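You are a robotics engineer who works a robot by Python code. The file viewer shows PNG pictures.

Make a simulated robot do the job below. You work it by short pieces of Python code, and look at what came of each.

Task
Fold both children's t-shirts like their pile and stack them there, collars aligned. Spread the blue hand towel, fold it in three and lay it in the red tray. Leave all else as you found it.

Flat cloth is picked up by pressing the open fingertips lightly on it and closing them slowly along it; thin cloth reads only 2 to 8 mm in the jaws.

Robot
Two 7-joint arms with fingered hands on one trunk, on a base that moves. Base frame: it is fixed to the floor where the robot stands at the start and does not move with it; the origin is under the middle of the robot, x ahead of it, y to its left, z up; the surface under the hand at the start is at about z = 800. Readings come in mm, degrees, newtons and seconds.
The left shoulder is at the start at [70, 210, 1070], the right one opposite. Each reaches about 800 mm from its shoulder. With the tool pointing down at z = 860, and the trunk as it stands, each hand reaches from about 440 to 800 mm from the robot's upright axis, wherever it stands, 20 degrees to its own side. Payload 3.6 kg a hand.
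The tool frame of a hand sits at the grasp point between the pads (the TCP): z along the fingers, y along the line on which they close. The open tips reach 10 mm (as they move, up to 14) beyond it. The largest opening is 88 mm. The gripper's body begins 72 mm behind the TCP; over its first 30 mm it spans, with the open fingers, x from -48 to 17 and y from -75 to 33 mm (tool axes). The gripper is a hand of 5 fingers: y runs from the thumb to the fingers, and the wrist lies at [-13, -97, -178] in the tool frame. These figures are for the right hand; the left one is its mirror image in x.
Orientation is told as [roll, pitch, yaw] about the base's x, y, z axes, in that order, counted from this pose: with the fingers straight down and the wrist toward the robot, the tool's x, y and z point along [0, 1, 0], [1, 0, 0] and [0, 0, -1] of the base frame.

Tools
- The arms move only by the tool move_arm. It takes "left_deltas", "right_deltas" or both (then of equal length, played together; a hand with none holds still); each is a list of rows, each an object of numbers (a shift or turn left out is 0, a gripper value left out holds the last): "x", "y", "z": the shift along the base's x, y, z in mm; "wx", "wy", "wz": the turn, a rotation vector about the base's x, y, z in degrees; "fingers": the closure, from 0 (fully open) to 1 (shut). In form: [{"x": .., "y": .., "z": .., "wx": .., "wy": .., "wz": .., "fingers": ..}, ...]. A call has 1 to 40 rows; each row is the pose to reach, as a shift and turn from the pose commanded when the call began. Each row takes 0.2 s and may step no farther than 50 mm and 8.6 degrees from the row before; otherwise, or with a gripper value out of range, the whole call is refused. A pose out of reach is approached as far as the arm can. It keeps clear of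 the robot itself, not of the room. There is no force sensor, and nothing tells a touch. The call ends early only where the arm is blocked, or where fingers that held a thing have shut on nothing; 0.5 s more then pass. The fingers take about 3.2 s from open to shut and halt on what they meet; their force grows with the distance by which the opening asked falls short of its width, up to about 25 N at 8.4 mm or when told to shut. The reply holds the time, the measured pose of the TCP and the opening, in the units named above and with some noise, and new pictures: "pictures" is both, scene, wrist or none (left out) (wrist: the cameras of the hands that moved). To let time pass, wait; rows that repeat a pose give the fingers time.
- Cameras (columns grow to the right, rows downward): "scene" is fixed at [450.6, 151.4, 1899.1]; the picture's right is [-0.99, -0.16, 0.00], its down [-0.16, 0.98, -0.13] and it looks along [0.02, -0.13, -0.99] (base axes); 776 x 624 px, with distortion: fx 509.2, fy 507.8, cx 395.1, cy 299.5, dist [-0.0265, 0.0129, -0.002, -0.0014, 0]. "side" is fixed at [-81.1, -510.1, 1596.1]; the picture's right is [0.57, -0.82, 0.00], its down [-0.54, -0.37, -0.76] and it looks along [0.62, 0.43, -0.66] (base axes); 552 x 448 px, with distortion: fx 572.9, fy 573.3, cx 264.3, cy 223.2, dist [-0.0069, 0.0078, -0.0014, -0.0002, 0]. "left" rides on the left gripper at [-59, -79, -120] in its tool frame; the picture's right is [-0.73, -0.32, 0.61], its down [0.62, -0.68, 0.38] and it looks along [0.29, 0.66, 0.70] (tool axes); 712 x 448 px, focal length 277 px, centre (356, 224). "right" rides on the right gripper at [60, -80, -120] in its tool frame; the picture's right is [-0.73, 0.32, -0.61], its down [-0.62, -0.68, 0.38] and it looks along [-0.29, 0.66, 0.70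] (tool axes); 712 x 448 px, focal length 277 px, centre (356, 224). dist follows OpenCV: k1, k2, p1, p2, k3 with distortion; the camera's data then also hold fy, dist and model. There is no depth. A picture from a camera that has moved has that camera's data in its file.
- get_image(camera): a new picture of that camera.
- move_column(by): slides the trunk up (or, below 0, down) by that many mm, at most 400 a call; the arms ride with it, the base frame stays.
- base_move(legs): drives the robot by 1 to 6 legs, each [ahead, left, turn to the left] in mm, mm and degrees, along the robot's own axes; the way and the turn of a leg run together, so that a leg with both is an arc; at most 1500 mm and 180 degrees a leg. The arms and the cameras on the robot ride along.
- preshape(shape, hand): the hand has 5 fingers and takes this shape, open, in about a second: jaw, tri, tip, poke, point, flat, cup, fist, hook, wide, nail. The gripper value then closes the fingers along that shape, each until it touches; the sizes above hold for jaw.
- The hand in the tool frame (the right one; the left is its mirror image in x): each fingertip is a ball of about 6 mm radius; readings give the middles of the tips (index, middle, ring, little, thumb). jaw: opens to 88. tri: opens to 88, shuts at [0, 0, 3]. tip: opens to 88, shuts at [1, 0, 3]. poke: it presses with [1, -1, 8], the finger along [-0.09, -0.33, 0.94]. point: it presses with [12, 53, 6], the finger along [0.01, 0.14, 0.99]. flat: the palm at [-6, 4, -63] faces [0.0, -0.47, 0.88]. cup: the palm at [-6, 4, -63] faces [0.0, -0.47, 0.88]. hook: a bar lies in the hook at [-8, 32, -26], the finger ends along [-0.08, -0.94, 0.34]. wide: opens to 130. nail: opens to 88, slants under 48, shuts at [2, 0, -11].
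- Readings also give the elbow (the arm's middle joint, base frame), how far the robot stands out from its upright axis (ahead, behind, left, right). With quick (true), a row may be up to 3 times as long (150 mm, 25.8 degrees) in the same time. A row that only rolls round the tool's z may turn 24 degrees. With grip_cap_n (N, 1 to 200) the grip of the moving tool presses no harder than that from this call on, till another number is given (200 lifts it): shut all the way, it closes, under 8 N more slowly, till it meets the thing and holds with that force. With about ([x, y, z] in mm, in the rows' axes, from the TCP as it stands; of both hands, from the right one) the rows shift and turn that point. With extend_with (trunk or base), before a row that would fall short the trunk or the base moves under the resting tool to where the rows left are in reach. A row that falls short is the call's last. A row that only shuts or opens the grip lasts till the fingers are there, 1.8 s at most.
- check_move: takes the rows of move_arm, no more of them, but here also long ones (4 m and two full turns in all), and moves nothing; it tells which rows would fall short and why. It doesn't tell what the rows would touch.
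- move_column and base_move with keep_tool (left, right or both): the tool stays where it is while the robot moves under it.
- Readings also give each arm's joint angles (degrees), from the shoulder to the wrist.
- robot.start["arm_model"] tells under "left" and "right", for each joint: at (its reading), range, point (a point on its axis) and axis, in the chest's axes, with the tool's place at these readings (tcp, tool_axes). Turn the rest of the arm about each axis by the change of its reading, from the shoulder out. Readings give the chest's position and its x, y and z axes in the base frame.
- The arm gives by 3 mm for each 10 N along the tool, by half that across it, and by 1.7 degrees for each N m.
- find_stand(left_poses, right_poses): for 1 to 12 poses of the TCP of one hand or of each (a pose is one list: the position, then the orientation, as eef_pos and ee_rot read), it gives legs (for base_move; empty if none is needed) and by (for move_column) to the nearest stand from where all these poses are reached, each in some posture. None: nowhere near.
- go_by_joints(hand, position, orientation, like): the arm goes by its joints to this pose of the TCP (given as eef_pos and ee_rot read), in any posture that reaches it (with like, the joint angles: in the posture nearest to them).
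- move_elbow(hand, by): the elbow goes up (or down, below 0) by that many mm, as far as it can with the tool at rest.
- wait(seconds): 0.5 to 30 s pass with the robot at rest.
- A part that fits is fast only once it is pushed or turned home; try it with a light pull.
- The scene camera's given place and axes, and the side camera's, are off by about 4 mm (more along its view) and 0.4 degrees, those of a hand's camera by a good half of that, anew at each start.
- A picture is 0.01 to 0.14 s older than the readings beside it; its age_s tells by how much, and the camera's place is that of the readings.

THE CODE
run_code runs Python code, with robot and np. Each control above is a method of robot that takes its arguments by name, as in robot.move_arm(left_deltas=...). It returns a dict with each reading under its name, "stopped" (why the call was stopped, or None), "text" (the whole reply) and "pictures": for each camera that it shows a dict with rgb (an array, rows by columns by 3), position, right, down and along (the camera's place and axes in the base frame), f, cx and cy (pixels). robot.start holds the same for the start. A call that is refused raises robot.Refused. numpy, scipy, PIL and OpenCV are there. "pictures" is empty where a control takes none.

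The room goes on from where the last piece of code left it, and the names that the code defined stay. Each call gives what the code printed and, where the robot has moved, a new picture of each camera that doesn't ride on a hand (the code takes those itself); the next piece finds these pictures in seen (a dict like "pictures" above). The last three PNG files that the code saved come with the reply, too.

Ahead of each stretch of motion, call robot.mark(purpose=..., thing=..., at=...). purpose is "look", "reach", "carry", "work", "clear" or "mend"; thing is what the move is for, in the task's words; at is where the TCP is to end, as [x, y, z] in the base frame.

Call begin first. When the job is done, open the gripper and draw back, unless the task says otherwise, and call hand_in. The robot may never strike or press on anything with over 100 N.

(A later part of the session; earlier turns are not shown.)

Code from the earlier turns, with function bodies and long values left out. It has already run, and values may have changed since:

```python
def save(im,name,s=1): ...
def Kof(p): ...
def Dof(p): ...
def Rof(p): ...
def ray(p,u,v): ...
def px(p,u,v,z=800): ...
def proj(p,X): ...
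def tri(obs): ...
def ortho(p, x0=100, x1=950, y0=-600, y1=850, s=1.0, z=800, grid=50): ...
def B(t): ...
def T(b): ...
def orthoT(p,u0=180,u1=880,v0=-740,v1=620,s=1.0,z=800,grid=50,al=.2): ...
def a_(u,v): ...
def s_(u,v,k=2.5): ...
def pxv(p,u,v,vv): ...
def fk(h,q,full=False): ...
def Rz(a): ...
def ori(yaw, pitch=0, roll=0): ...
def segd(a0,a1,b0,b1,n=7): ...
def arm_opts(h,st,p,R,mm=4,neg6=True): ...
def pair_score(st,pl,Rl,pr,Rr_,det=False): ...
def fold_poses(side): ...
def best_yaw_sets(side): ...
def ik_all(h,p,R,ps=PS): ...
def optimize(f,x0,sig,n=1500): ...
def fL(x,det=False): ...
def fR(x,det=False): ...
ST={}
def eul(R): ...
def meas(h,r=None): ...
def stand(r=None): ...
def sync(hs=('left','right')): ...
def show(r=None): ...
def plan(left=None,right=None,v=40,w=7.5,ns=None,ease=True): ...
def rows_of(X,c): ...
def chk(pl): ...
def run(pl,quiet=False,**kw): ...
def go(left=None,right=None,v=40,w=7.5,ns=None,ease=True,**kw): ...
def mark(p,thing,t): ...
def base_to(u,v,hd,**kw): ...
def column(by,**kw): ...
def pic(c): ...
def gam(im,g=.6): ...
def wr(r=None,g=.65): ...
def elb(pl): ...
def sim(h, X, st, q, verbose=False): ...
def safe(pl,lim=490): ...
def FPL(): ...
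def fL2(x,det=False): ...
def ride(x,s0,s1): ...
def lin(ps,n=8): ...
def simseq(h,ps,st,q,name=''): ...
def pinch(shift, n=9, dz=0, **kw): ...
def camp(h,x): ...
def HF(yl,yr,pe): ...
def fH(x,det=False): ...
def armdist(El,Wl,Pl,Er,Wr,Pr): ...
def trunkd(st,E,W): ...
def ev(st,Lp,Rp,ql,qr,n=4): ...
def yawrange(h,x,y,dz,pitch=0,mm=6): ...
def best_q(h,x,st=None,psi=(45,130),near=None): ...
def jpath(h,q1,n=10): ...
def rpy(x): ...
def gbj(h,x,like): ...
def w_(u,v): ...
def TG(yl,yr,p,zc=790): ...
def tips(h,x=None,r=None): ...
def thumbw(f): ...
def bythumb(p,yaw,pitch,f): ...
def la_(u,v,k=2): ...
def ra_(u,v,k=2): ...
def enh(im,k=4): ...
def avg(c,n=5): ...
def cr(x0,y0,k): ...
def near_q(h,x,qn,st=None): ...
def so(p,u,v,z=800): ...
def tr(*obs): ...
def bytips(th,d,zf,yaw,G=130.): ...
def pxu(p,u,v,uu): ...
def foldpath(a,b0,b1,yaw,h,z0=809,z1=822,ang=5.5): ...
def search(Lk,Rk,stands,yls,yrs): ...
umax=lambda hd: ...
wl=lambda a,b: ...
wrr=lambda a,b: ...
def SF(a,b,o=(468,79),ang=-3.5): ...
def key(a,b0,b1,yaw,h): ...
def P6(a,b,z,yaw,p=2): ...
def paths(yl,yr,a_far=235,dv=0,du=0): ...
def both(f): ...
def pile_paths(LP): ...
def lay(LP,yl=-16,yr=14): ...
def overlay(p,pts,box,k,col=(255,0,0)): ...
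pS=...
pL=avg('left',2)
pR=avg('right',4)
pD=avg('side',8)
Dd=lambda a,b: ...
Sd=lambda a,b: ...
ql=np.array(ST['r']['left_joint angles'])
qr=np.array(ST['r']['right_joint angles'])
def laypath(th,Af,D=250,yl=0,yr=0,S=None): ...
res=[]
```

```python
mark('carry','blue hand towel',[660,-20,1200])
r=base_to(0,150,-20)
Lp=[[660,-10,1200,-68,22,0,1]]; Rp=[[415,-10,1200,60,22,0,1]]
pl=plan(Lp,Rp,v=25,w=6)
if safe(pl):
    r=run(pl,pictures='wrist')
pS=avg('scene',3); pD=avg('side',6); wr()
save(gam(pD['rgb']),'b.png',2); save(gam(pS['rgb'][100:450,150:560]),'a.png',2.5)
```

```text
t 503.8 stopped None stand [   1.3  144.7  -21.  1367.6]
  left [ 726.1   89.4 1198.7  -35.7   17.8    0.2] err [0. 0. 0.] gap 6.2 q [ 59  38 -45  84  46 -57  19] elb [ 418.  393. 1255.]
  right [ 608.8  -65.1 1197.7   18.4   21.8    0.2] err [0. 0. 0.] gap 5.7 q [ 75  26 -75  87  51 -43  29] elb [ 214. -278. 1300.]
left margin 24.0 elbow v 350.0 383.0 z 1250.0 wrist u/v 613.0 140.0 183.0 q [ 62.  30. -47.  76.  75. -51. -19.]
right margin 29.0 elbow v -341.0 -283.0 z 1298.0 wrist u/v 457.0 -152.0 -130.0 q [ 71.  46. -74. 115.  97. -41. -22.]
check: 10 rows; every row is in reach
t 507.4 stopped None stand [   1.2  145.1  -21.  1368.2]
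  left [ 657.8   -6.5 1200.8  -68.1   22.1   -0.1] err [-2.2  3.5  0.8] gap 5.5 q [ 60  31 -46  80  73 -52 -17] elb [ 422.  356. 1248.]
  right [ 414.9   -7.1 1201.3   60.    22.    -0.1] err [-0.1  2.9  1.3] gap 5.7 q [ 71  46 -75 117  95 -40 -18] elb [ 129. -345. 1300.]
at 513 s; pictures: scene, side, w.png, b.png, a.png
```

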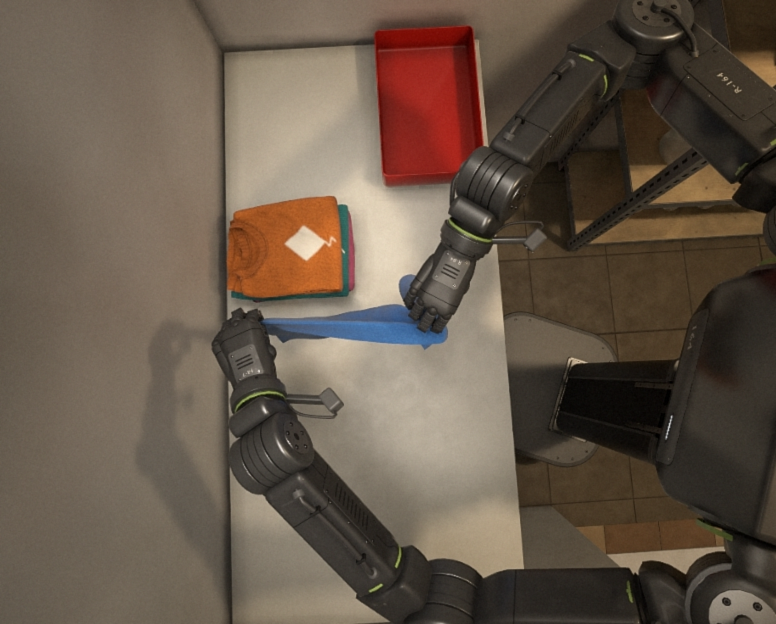

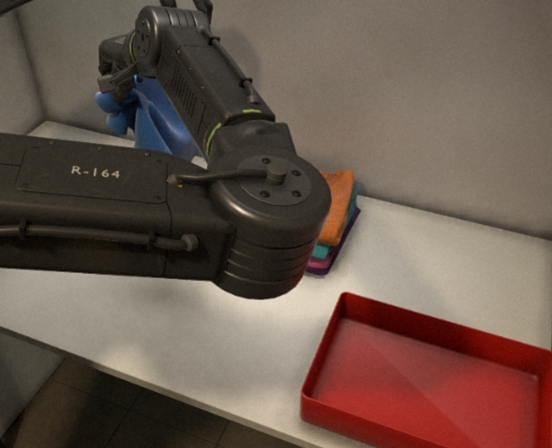

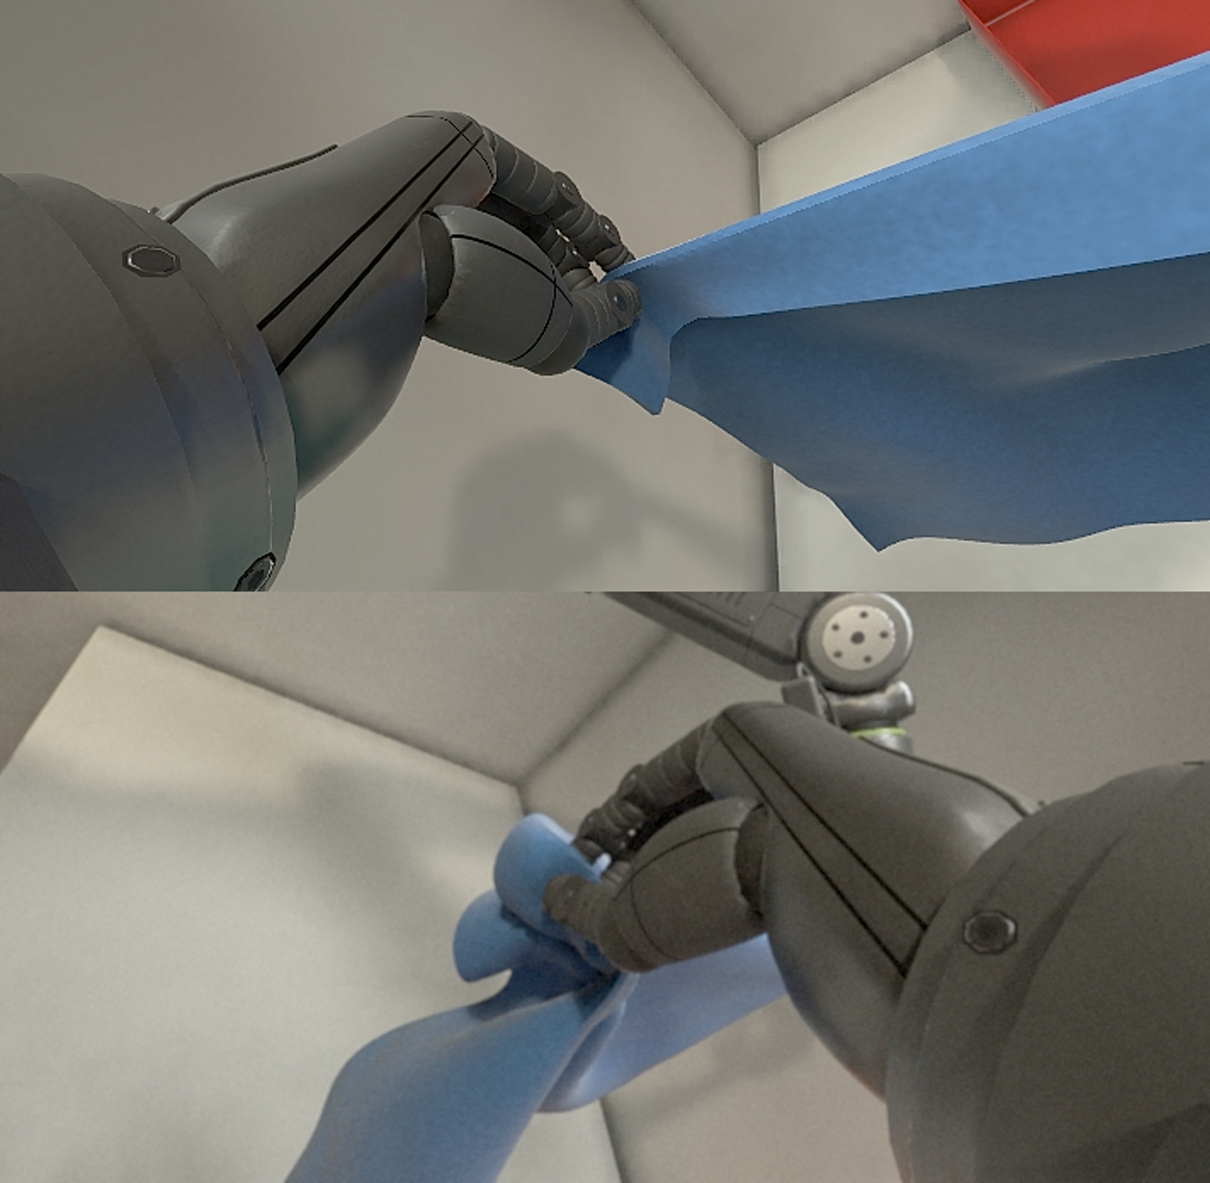

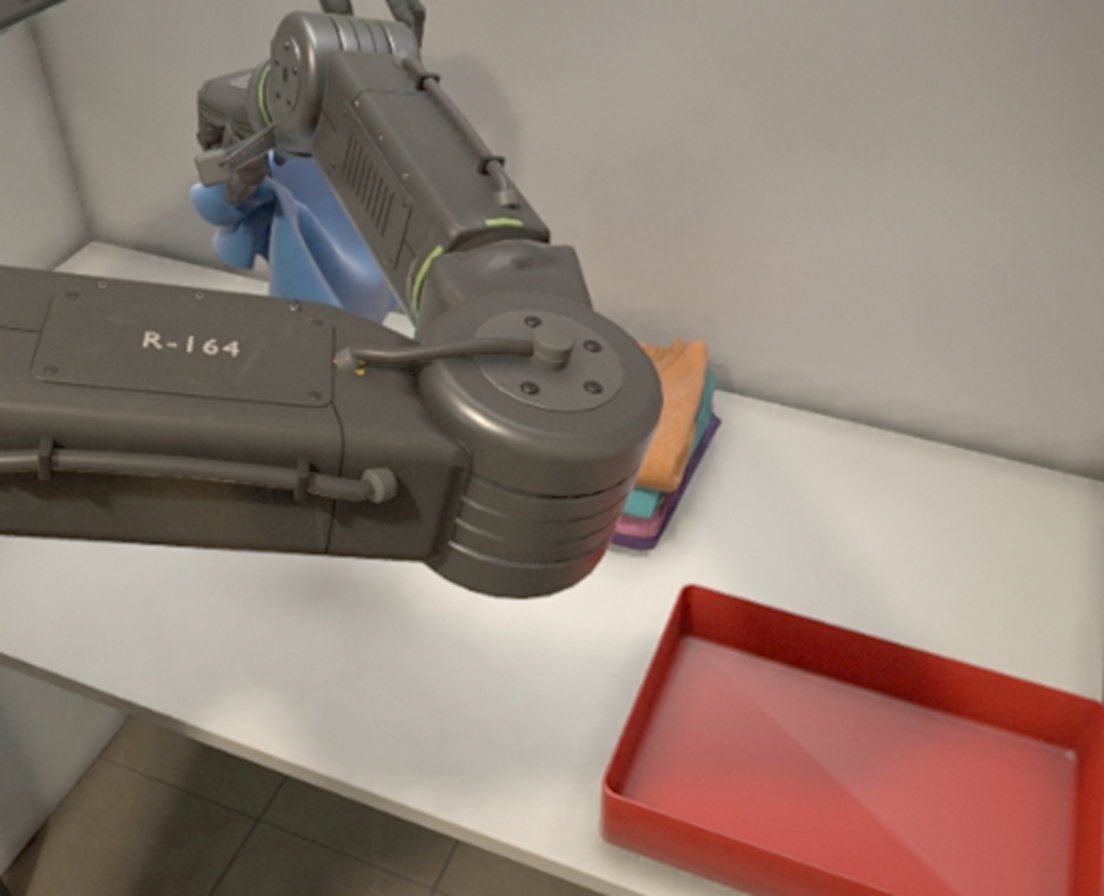

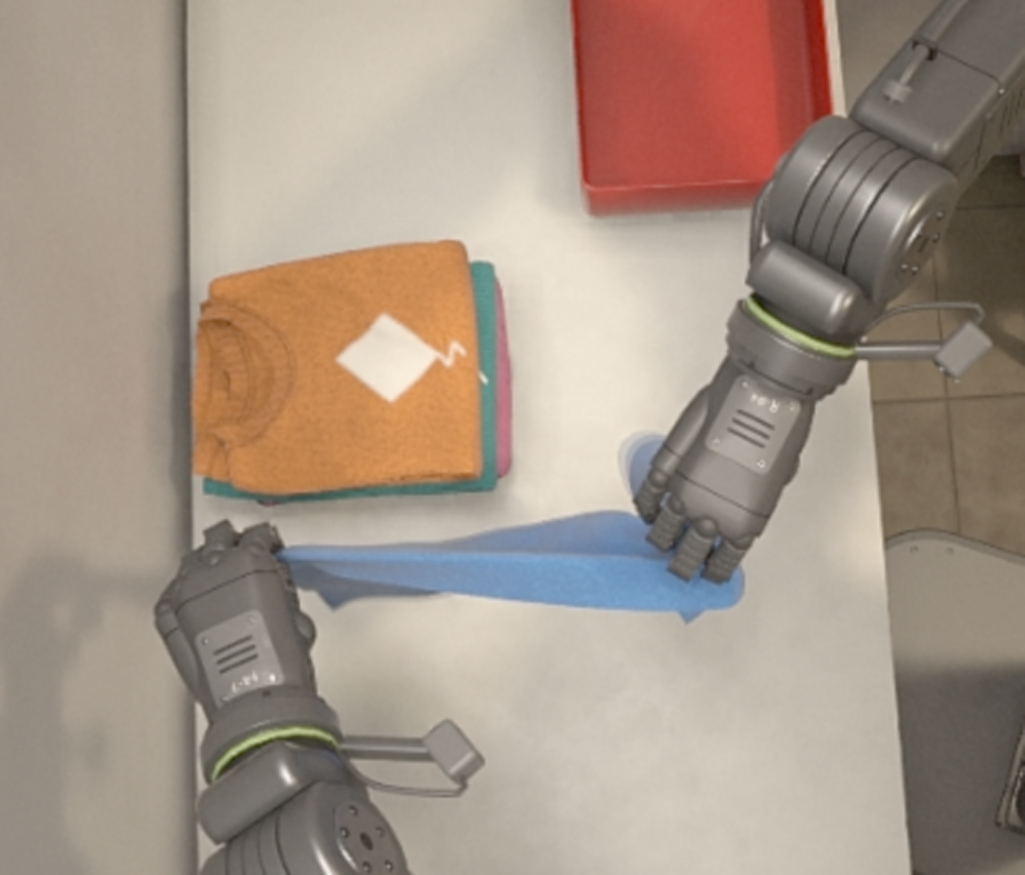

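```python
mark('work','blue hand towel',[660,250,822])
column(-128)
S=[(0,1032,18),(110,935,8),(215,850,3),(255,824,2)]
Lp=[[660,v,z,-68,p,0,1] for v,z,p in S]; Rp=[[422,v,z+max(0,(v-100))*.12,y,p,0,1] for (v,z,p),y in zip(S,(57,48,40,36))]
pl=plan(Lp,Rp,v=[18,26,26,18],w=6)
if safe(pl):
    r=run(pl,pictures='wrist')
pS=avg('scene',3); pD=avg('side',4); wr()
save(gam(pD['rgb']),'b.png',2); save(orthoT(pS,u0=200,u1=850,v0=-200,v1=450,z=804,s=1.6),'a.png')
```

```text
t 514.8 stopped None stand [   1.2  145.1  -21.  1238.9]
  left [ 658.    -7.6 1073.   -68.2   22.2   -0.1] err [0. 0. 0.] gap 5.5 q [ 60  31 -46  80  74 -52 -17] elb [ 423.  357. 1121.]
  right [ 414.9   -7.1 1074.1   60.    22.    -0.1] err [0. 0. 0.] gap 5.7 q [ 72  46 -76 117  95 -39 -18] elb [ 130. -345. 1175.]
left margin 21.0 elbow v 349.0 432.0 z 1051.0 wrist u/v 633.0 141.0 355.0 q [ 34.  39. -28.  59.  80. -60. -59.]
right margin 12.0 elbow v -339.0 -85.0 z 1092.0 wrist u/v 352.0 -146.0 184.0 q [  62.  -11. -105.   81.   31.  -51.   56.]
check: 17 rows; every row is in reach
t 519.6 stopped None stand [   1.2  145.1  -21.  1239.4]
  left [660.5 256.5 823.3 -68.    2.1   0.2] err [ 0.5  1.5 -0.7] gap 2.9 q [ 38  46 -42  61  91 -53 -58] elb [ 363.  451. 1073.]
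  right [420.9 256.2 841.6  36.5   2.    0. ] err [-1.1  1.2 -1. ] gap 2.9 q [ 49 -10 -92  81  24 -58  42] elb [ 228.  -84. 1043.]
at 520 s; pictures: scene, side, w.png, b.png, a.png
```

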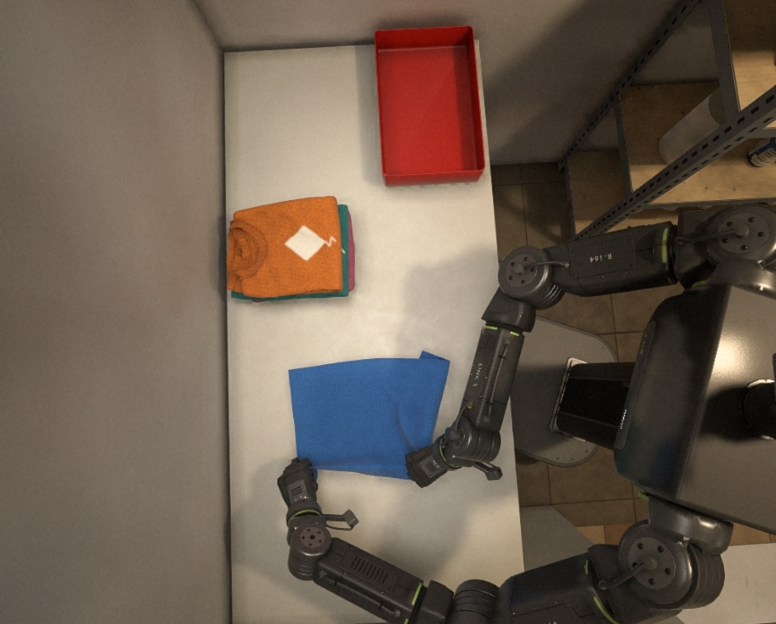

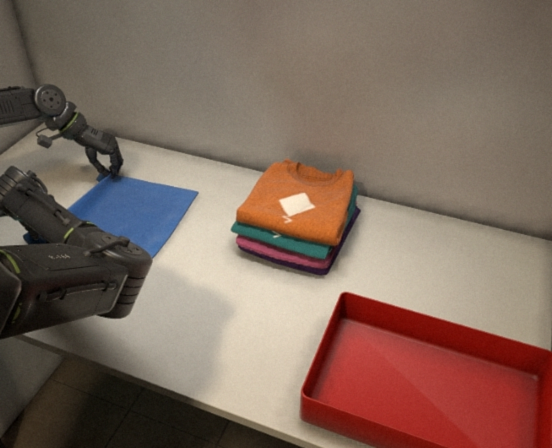

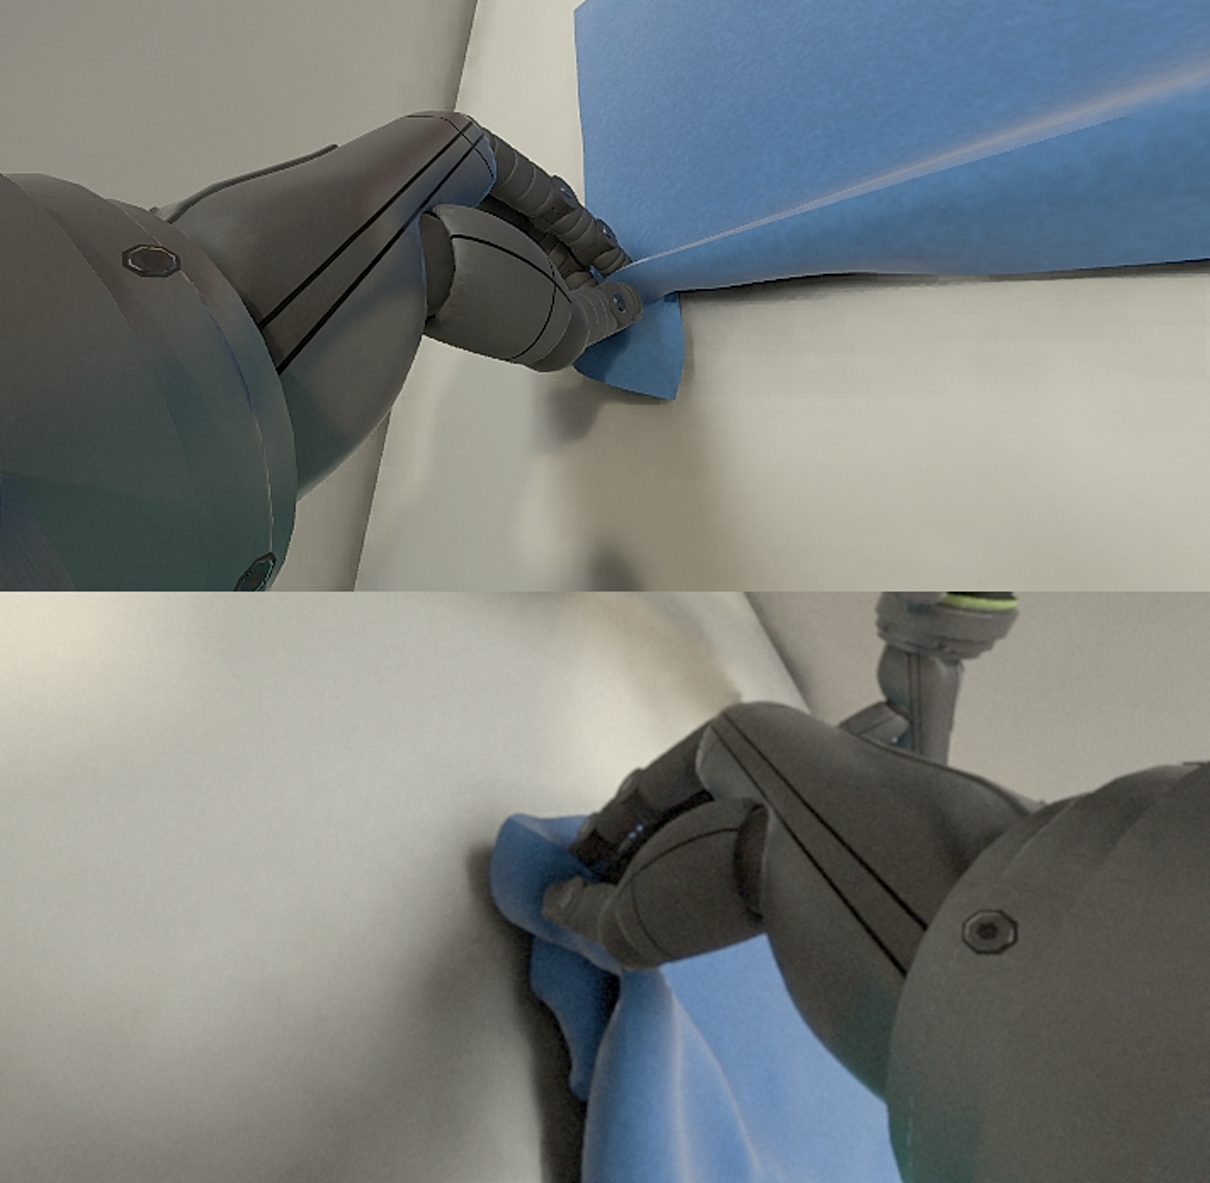

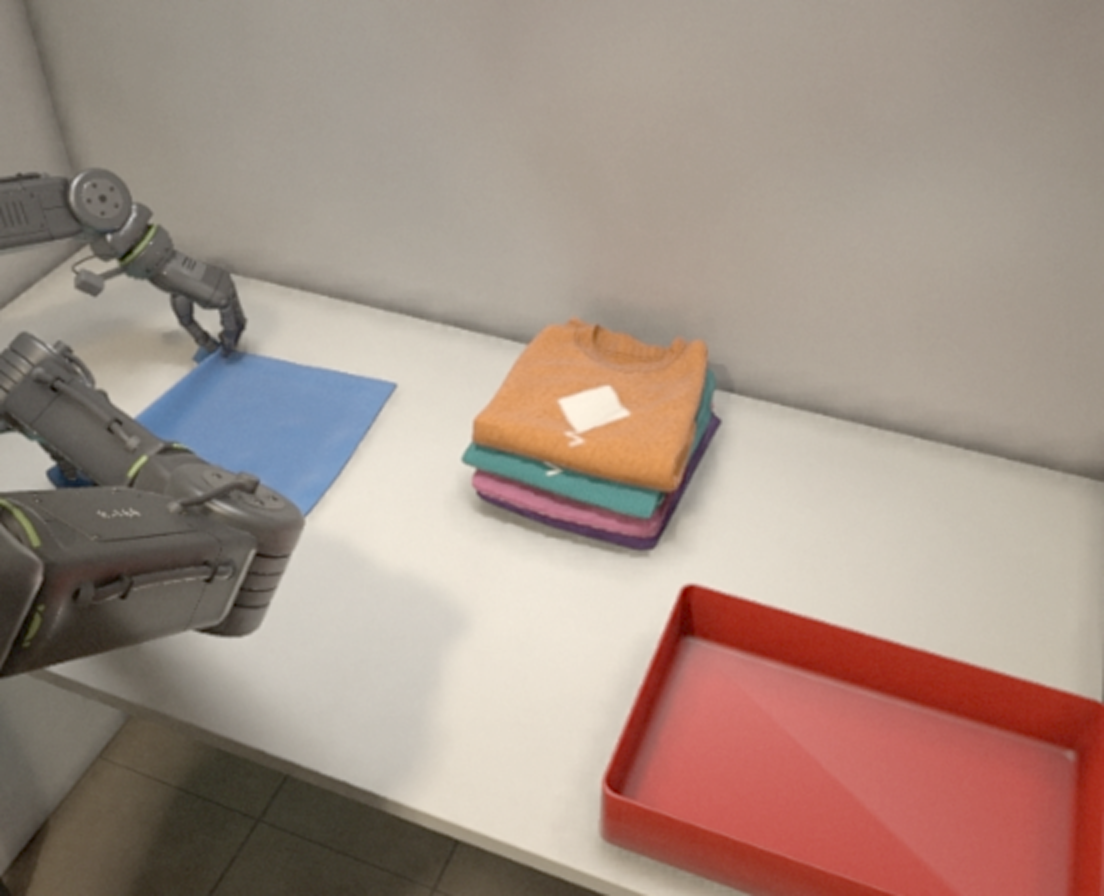

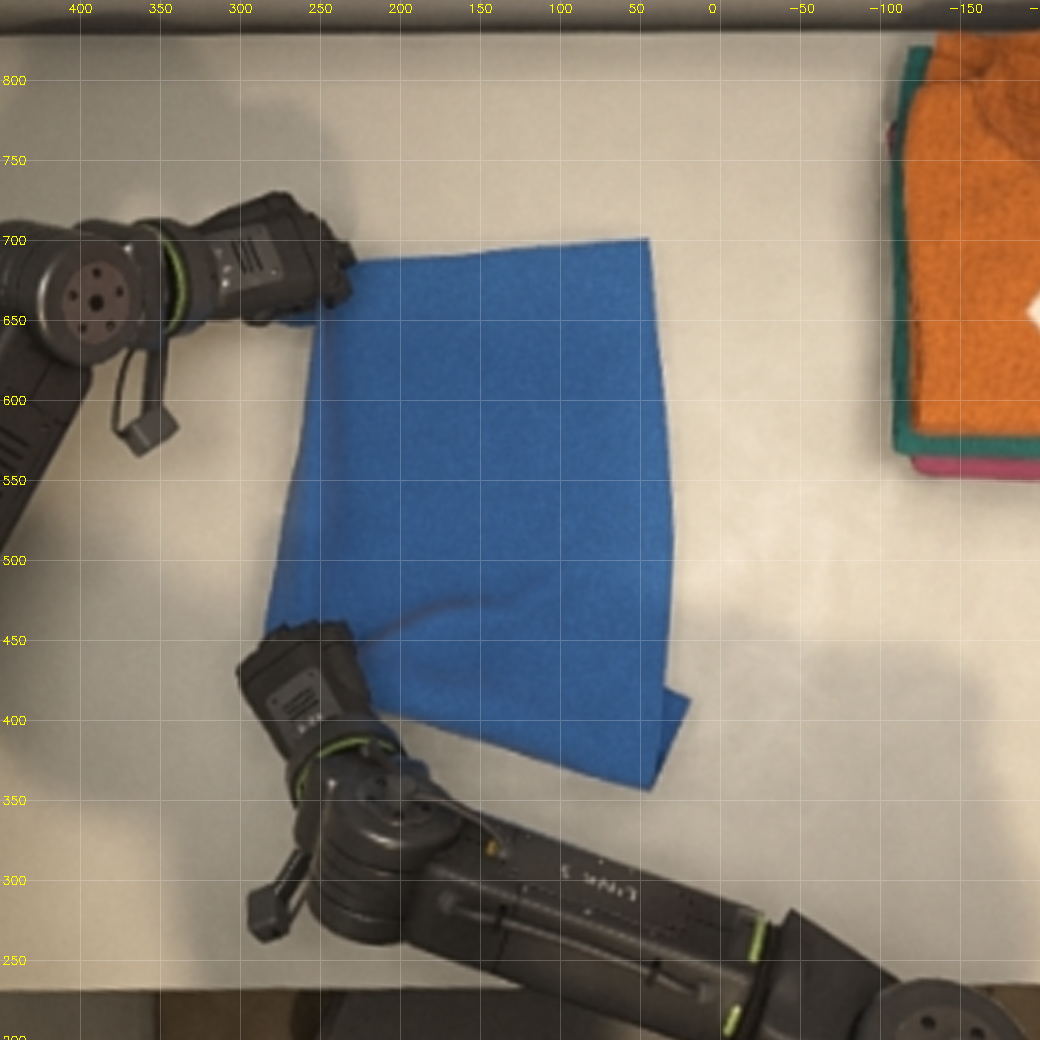

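```python
Lp=[[657,266,819,-68,2,0,.86],[653,276,822,-68,2,0,.74],[650,274,865,-55,4,0,.74],[655,268,880,-28,4,0,.74]]
Rp=[[420,257,842,36,2,0,.86],[420,257,848,36,2,0,.74],[450,225,890,32,6,0,.74],[590,75,885,14,6,0,.74]]
pl=plan(Lp,Rp,v=[12,12,25,40],w=6.5)
if safe(pl):
    mark('reach','blue hand towel',[590,75,885])
    r=run(pl)
    r=base_to(15,160,-2,keep_tool='both')
pS=avg('scene',3); pD=avg('side',4); wr()
save(gam(pD['rgb'][100:330,0:260]),'b.png',4); save(orthoT(pS,u0=200,u1=850,v0=-200,v1=450,z=804,s=1.6),'a.png')
```

```text
left margin 26.0 elbow v 446.0 499.0 z 1069.0 wrist u/v 633.0 330.0 376.0 q [ 25.  52. -32.  90.  47. -49.  15.]
  TOO NEAR A WALL
right margin 14.0 elbow v -138.0 -82.0 z 1048.0 wrist u/v 482.0 35.0 186.0 q [ 57.  -1. -76.  64.  31. -50.  35.]
check: 13 rows; every row is in reach
at 520 s; pictures: scene, side, w.png, b.png, a.png
```

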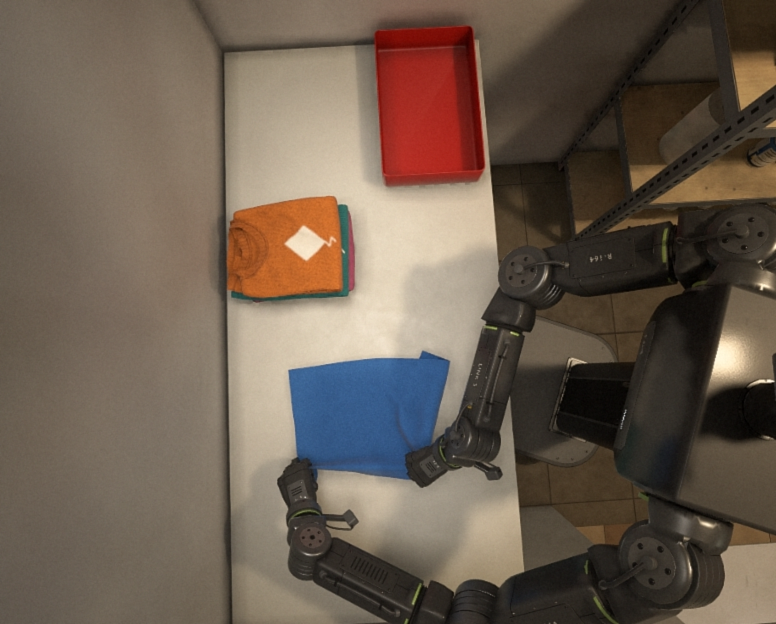

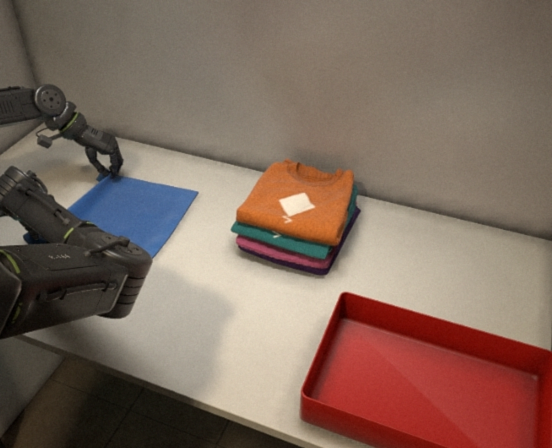

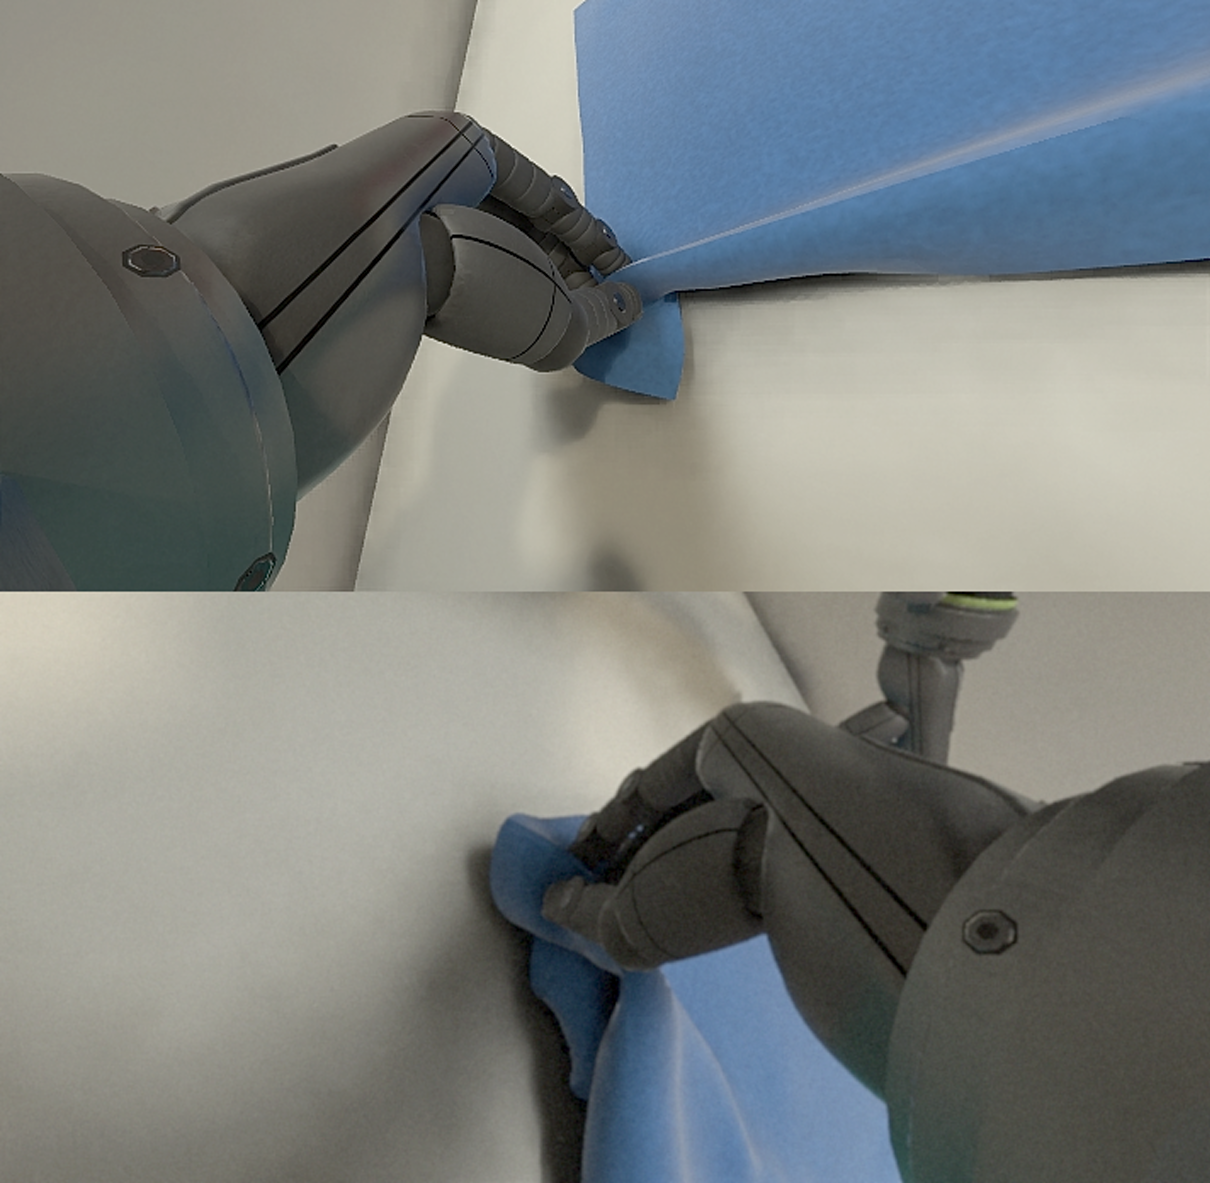

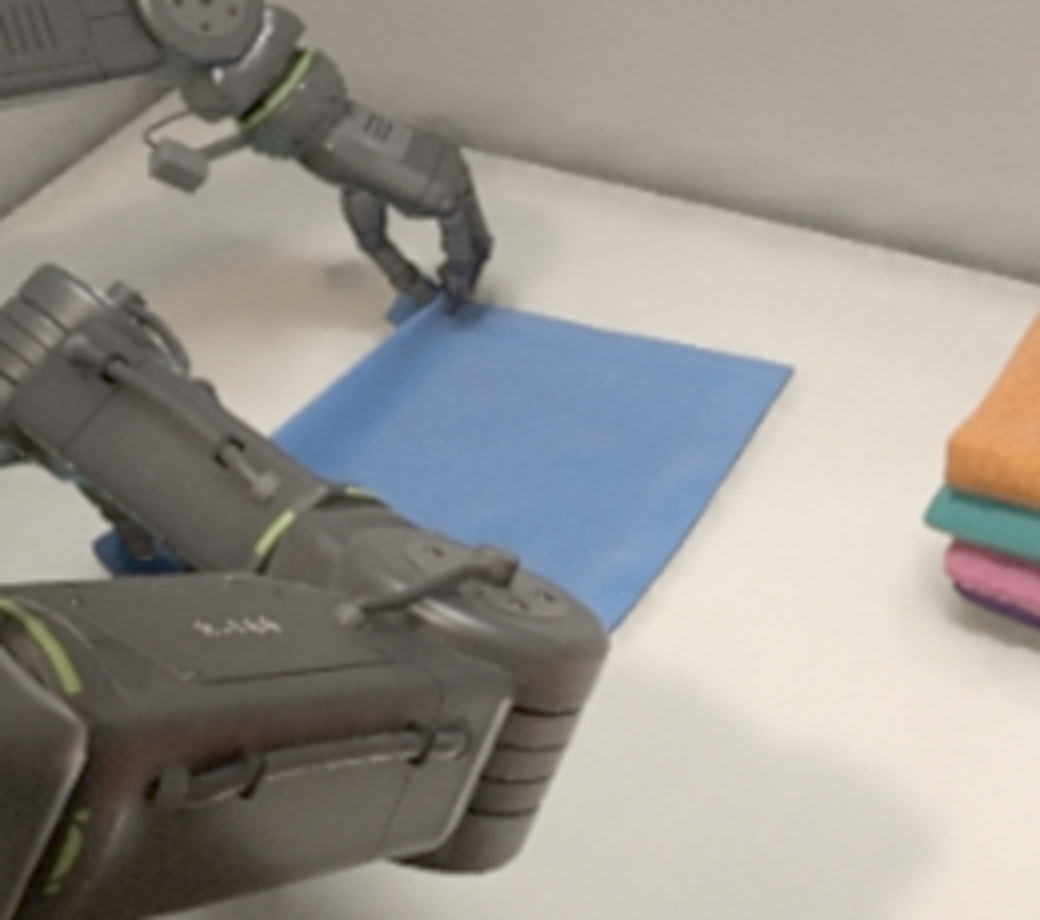

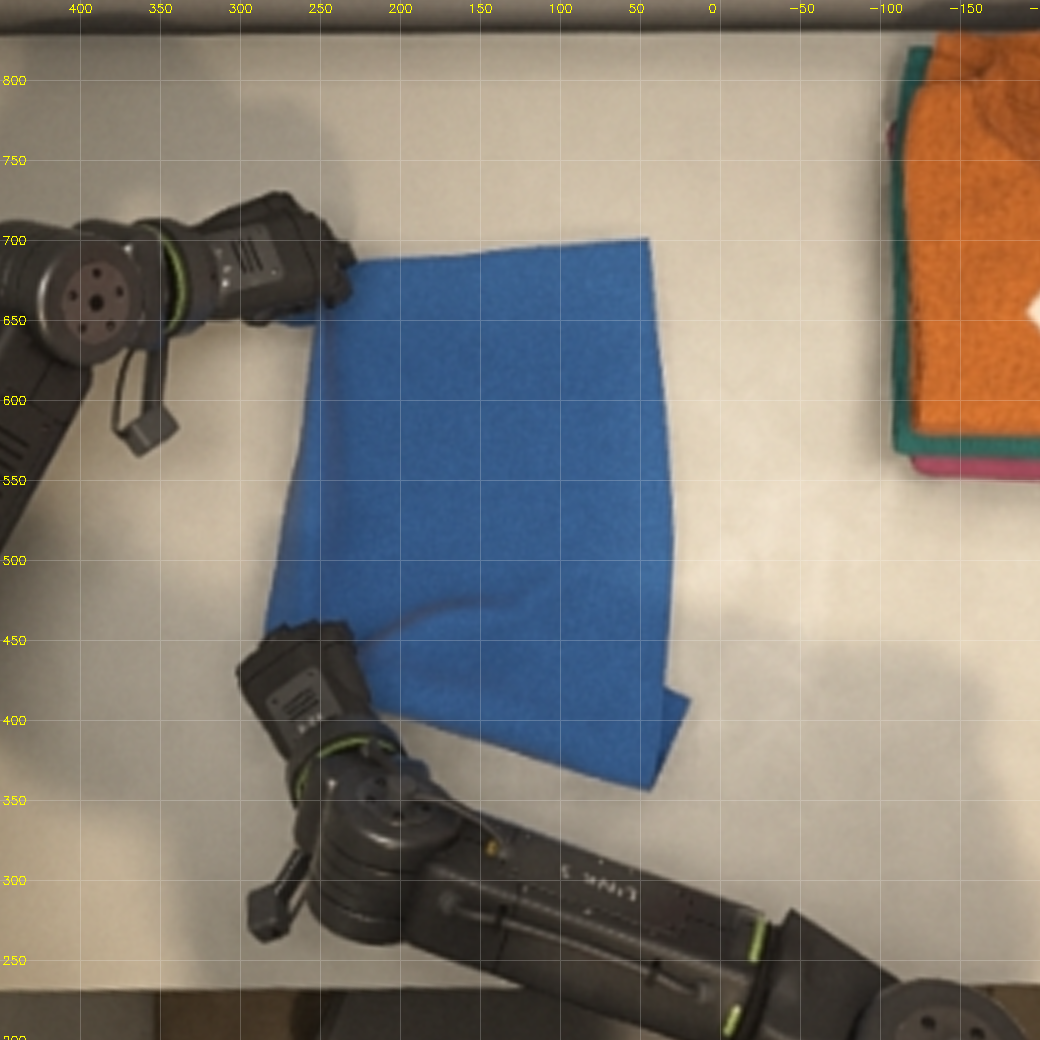

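```python
Lp=[[657,266,818,-68,2,0,.86],[653,277,818,-68,2,0,.72],[653,274,855,-66,2,0,.72],[665,245,875,-52,2,0,.72]]
Rp=[[420,257,842,36,2,0,.86],[420,257,848,36,2,0,.74],[450,225,890,32,6,0,.74],[595,75,885,14,6,0,.74]]
pl=plan(Lp,Rp,v=[12,12,25,40],w=6.5)
if safe(pl):
    mark('reach','blue hand towel',[595,75,885])
    r=run(pl)
    r=base_to(15,90,0,keep_tool='both')
pS=avg('scene',3); pD=avg('side',4); wr()
save(gam(pD['rgb'][100:330,0:260]),'b.png',4); save(orthoT(pS,u0=200,u1=850,v0=-200,v1=450,z=804,s=1.6),'a.png')
```

```text
left margin 25.0 elbow v 446.0 476.0 z 1068.0 wrist u/v 633.0 334.0 377.0 q [ 36.  49. -39.  75.  73. -50. -25.]
right margin 14.0 elbow v -136.0 -82.0 z 1048.0 wrist u/v 487.0 35.0 186.0 q [ 58.  -2. -75.  62.  32. -49.  34.]
check: 14 rows; every row is in reach
t 523.0 stopped None stand [   1.2  145.1  -21.  1240.2]
  left [665.6 247.1 874.5 -51.8   2.    0.3] err [ 0.6  2.1 -0.5] gap 34.1 q [ 39  53 -45  78  76 -47 -23] elb [ 358.  481. 1096.]
  right [594.3  76.4 884.4  14.3   5.9   0.1] err [-0.7  1.4 -0.6] gap 31.9 q [ 62  -1 -83  64  35 -48  40] elb [ 256. -144. 1098.]
t 526.8 stopped None stand [  13.7   84.6   -0.3 1239.9]
  left [667.5 243.9 874.4 -51.9   2.    0.1] err [0. 0. 0.] gap 34.1 q [ 54  25 -51  55  76 -55 -41] elb [ 330.  407. 1085.]
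  right [594.3  73.6 884.5  13.8   6.    0.1] err [0. 0. 0.] gap 31.9 q [ 56  23 -78  89  22 -62  60] elb [ 330. -216. 1079.]
at 527 s; pictures: scene, side, w.png, b.png, a.png
```

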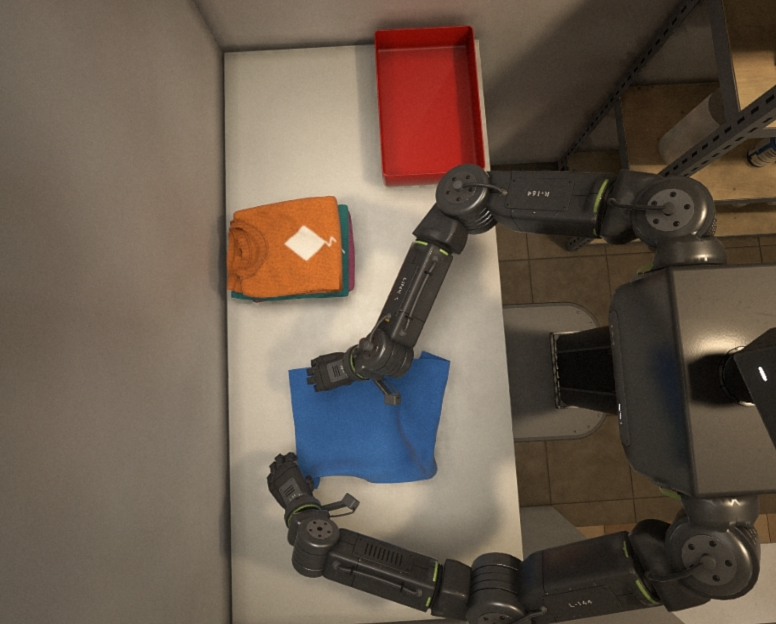

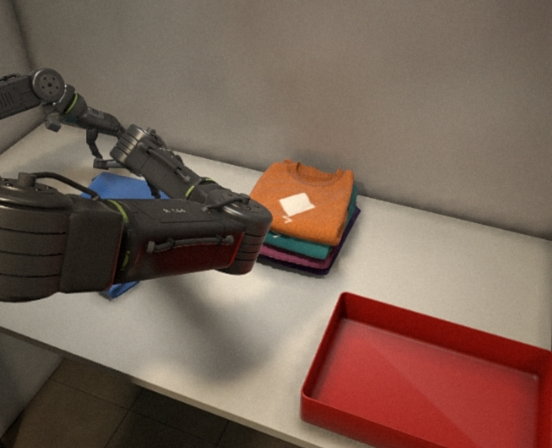

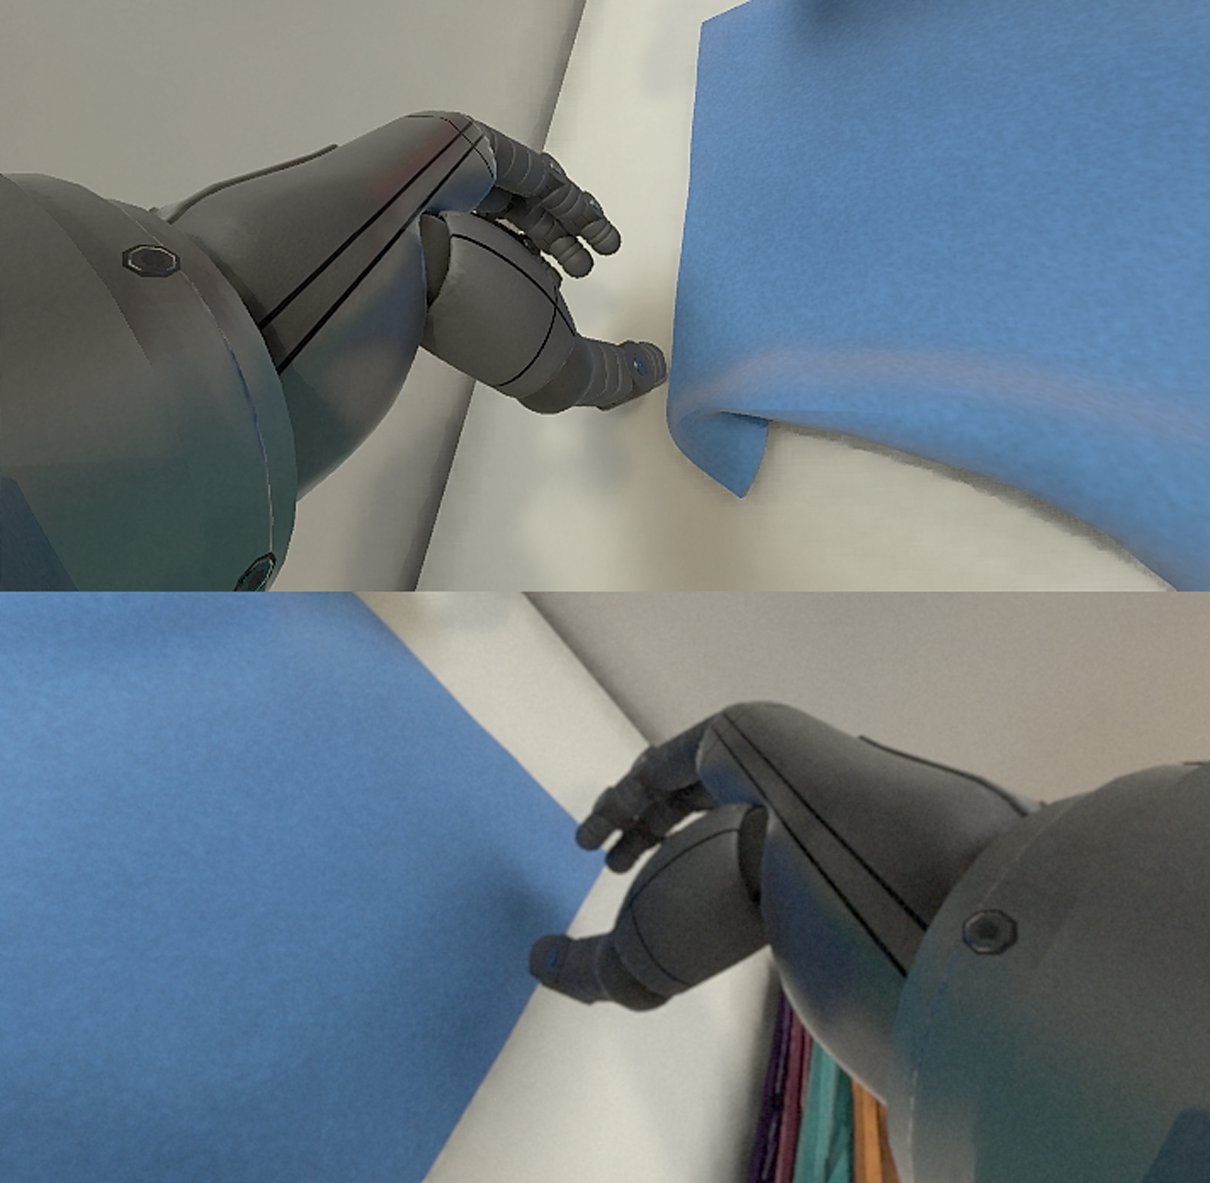

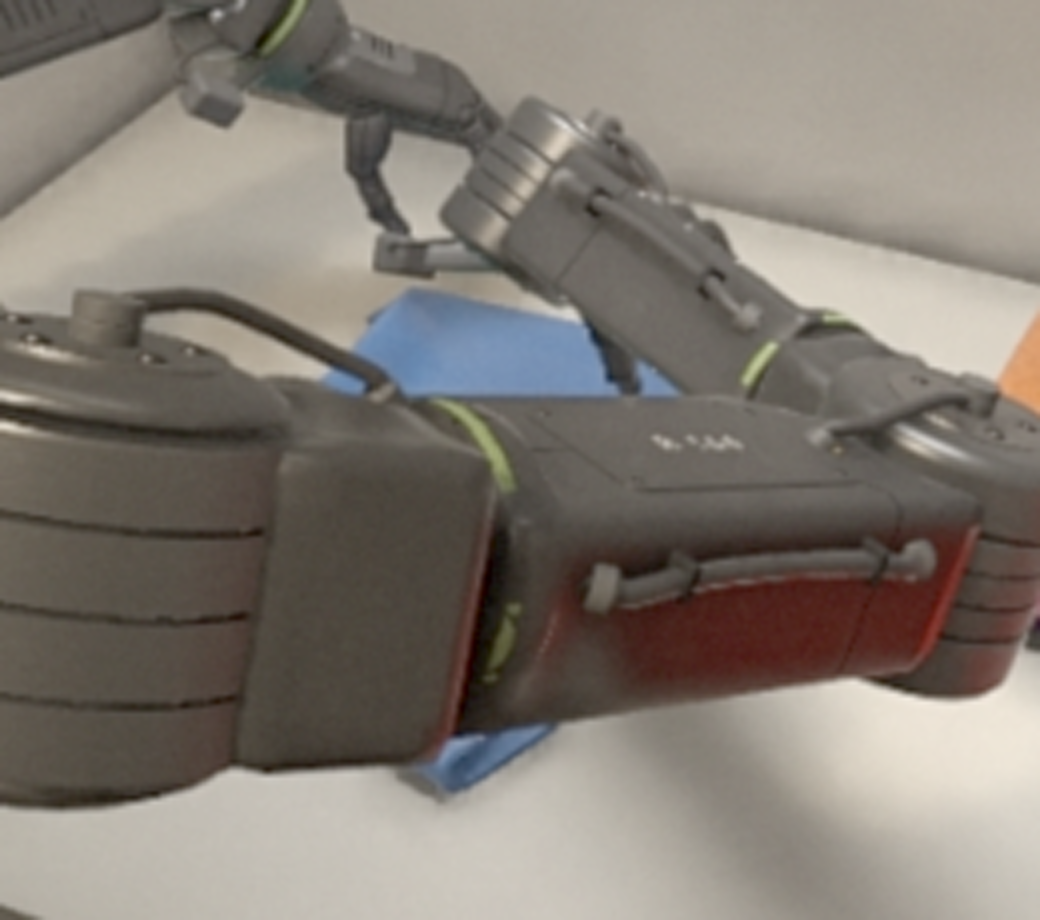

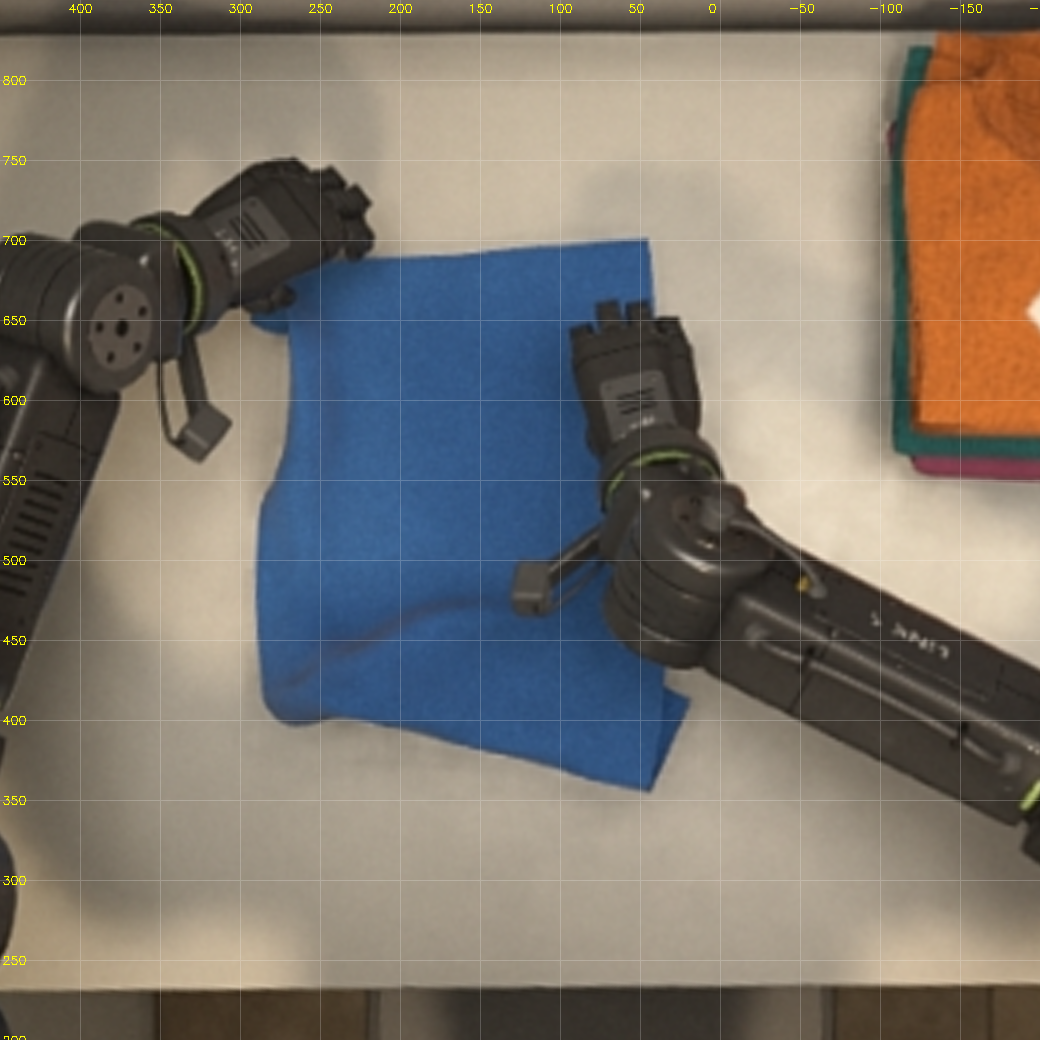

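```python
pL=pic('left')
for q in [(701,24),(685,200),(672,330),(667,400),(675,445),(742,497),(768,422),(720,410),(800,350)]: print(q,T(px(pL,*wl(*q),804)).round())
Lp=[[663,243,850,-16,2,0,.745],[663,243,832,-10,2,0,.745]]; Rp=[[668,68,850,8,2,0,.745],[674,68,832,6,2,0,.745]]
pl=plan(Lp,Rp,v=[30,16],w=7)
if safe(pl):
    mark('reach','blue hand towel',[665,155,810])
    r=run(pl,pictures='wrist')
pL=pic('left');pR=avg('right',2)
tl=tips('left',[663,243,810,-10,2,0]); tr_=tips('right',[674,68,810,6,2,0]); print(tl,tr_)
pts=[[*t[:2],804] for t in np.vstack([tl[[0,1,2,4]],tr_[[0,1,2,4]]])]
save(np.hstack([overlay(pL,pts,(300,150,560,420),3),overlay(pR,pts,(152,150,412,420),3)]),'a.png')
```

```text
(701, 24) [704.  49. 804.]
(685, 200) [695. 172. 804.]
(672, 330) [690. 239. 804.]
(667, 400) [687. 269. 804.]
(675, 445) [680. 285. 804.]
(742, 497) [650. 295. 804.]
(768, 422) [643. 269. 804.]
(720, 410) [662. 268. 804.]
(800, 350) [633. 241. 804.]
left margin 26.0 elbow v 396.0 409.0 z 1048.0 wrist u/v 607.0 273.0 329.0 q [ 45.  24. -51.  65.  31. -49.  25.]
right margin 20.0 elbow v -204.0 -123.0 z 1076.0 wrist u/v 573.0 34.0 45.0 q [ 58.   5. -75.  47.  29. -48.  50.]
check: 8 rows; every row is in reach
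t 529.4 stopped None stand [  13.8   84.7   -0.3 1239.9]
  left [663.  242.7 832.3 -10.1   1.7  -0.2] err [ 0.  -0.3  0.3] gap 33.9 q [ 44  24 -52  68  30 -51  27] elb [ 301.  403. 1046.]
  right [674.2  68.  831.6   6.1   2.3   0.1] err [ 0.2 -0.  -0.4] gap 31.9 q [ 58   7 -75  52  28 -50  52] elb [ 349. -134. 1082.]
[[684.8 233.5 808. ]
 [687.7 247.6 807.8]
 [689.4 262.1 810.6]
 [693.7 274.1 820.6]
 [639.5 246.5 806.6]] [[696.1  75.7 806.9]
 [697.7  61.1 807.9]
 [699.3  48.  810.7]
 [701.7  34.8 820.6]
 [651.2  65.6 806.1]]
at 529 s; pictures: scene, side, a.png
```

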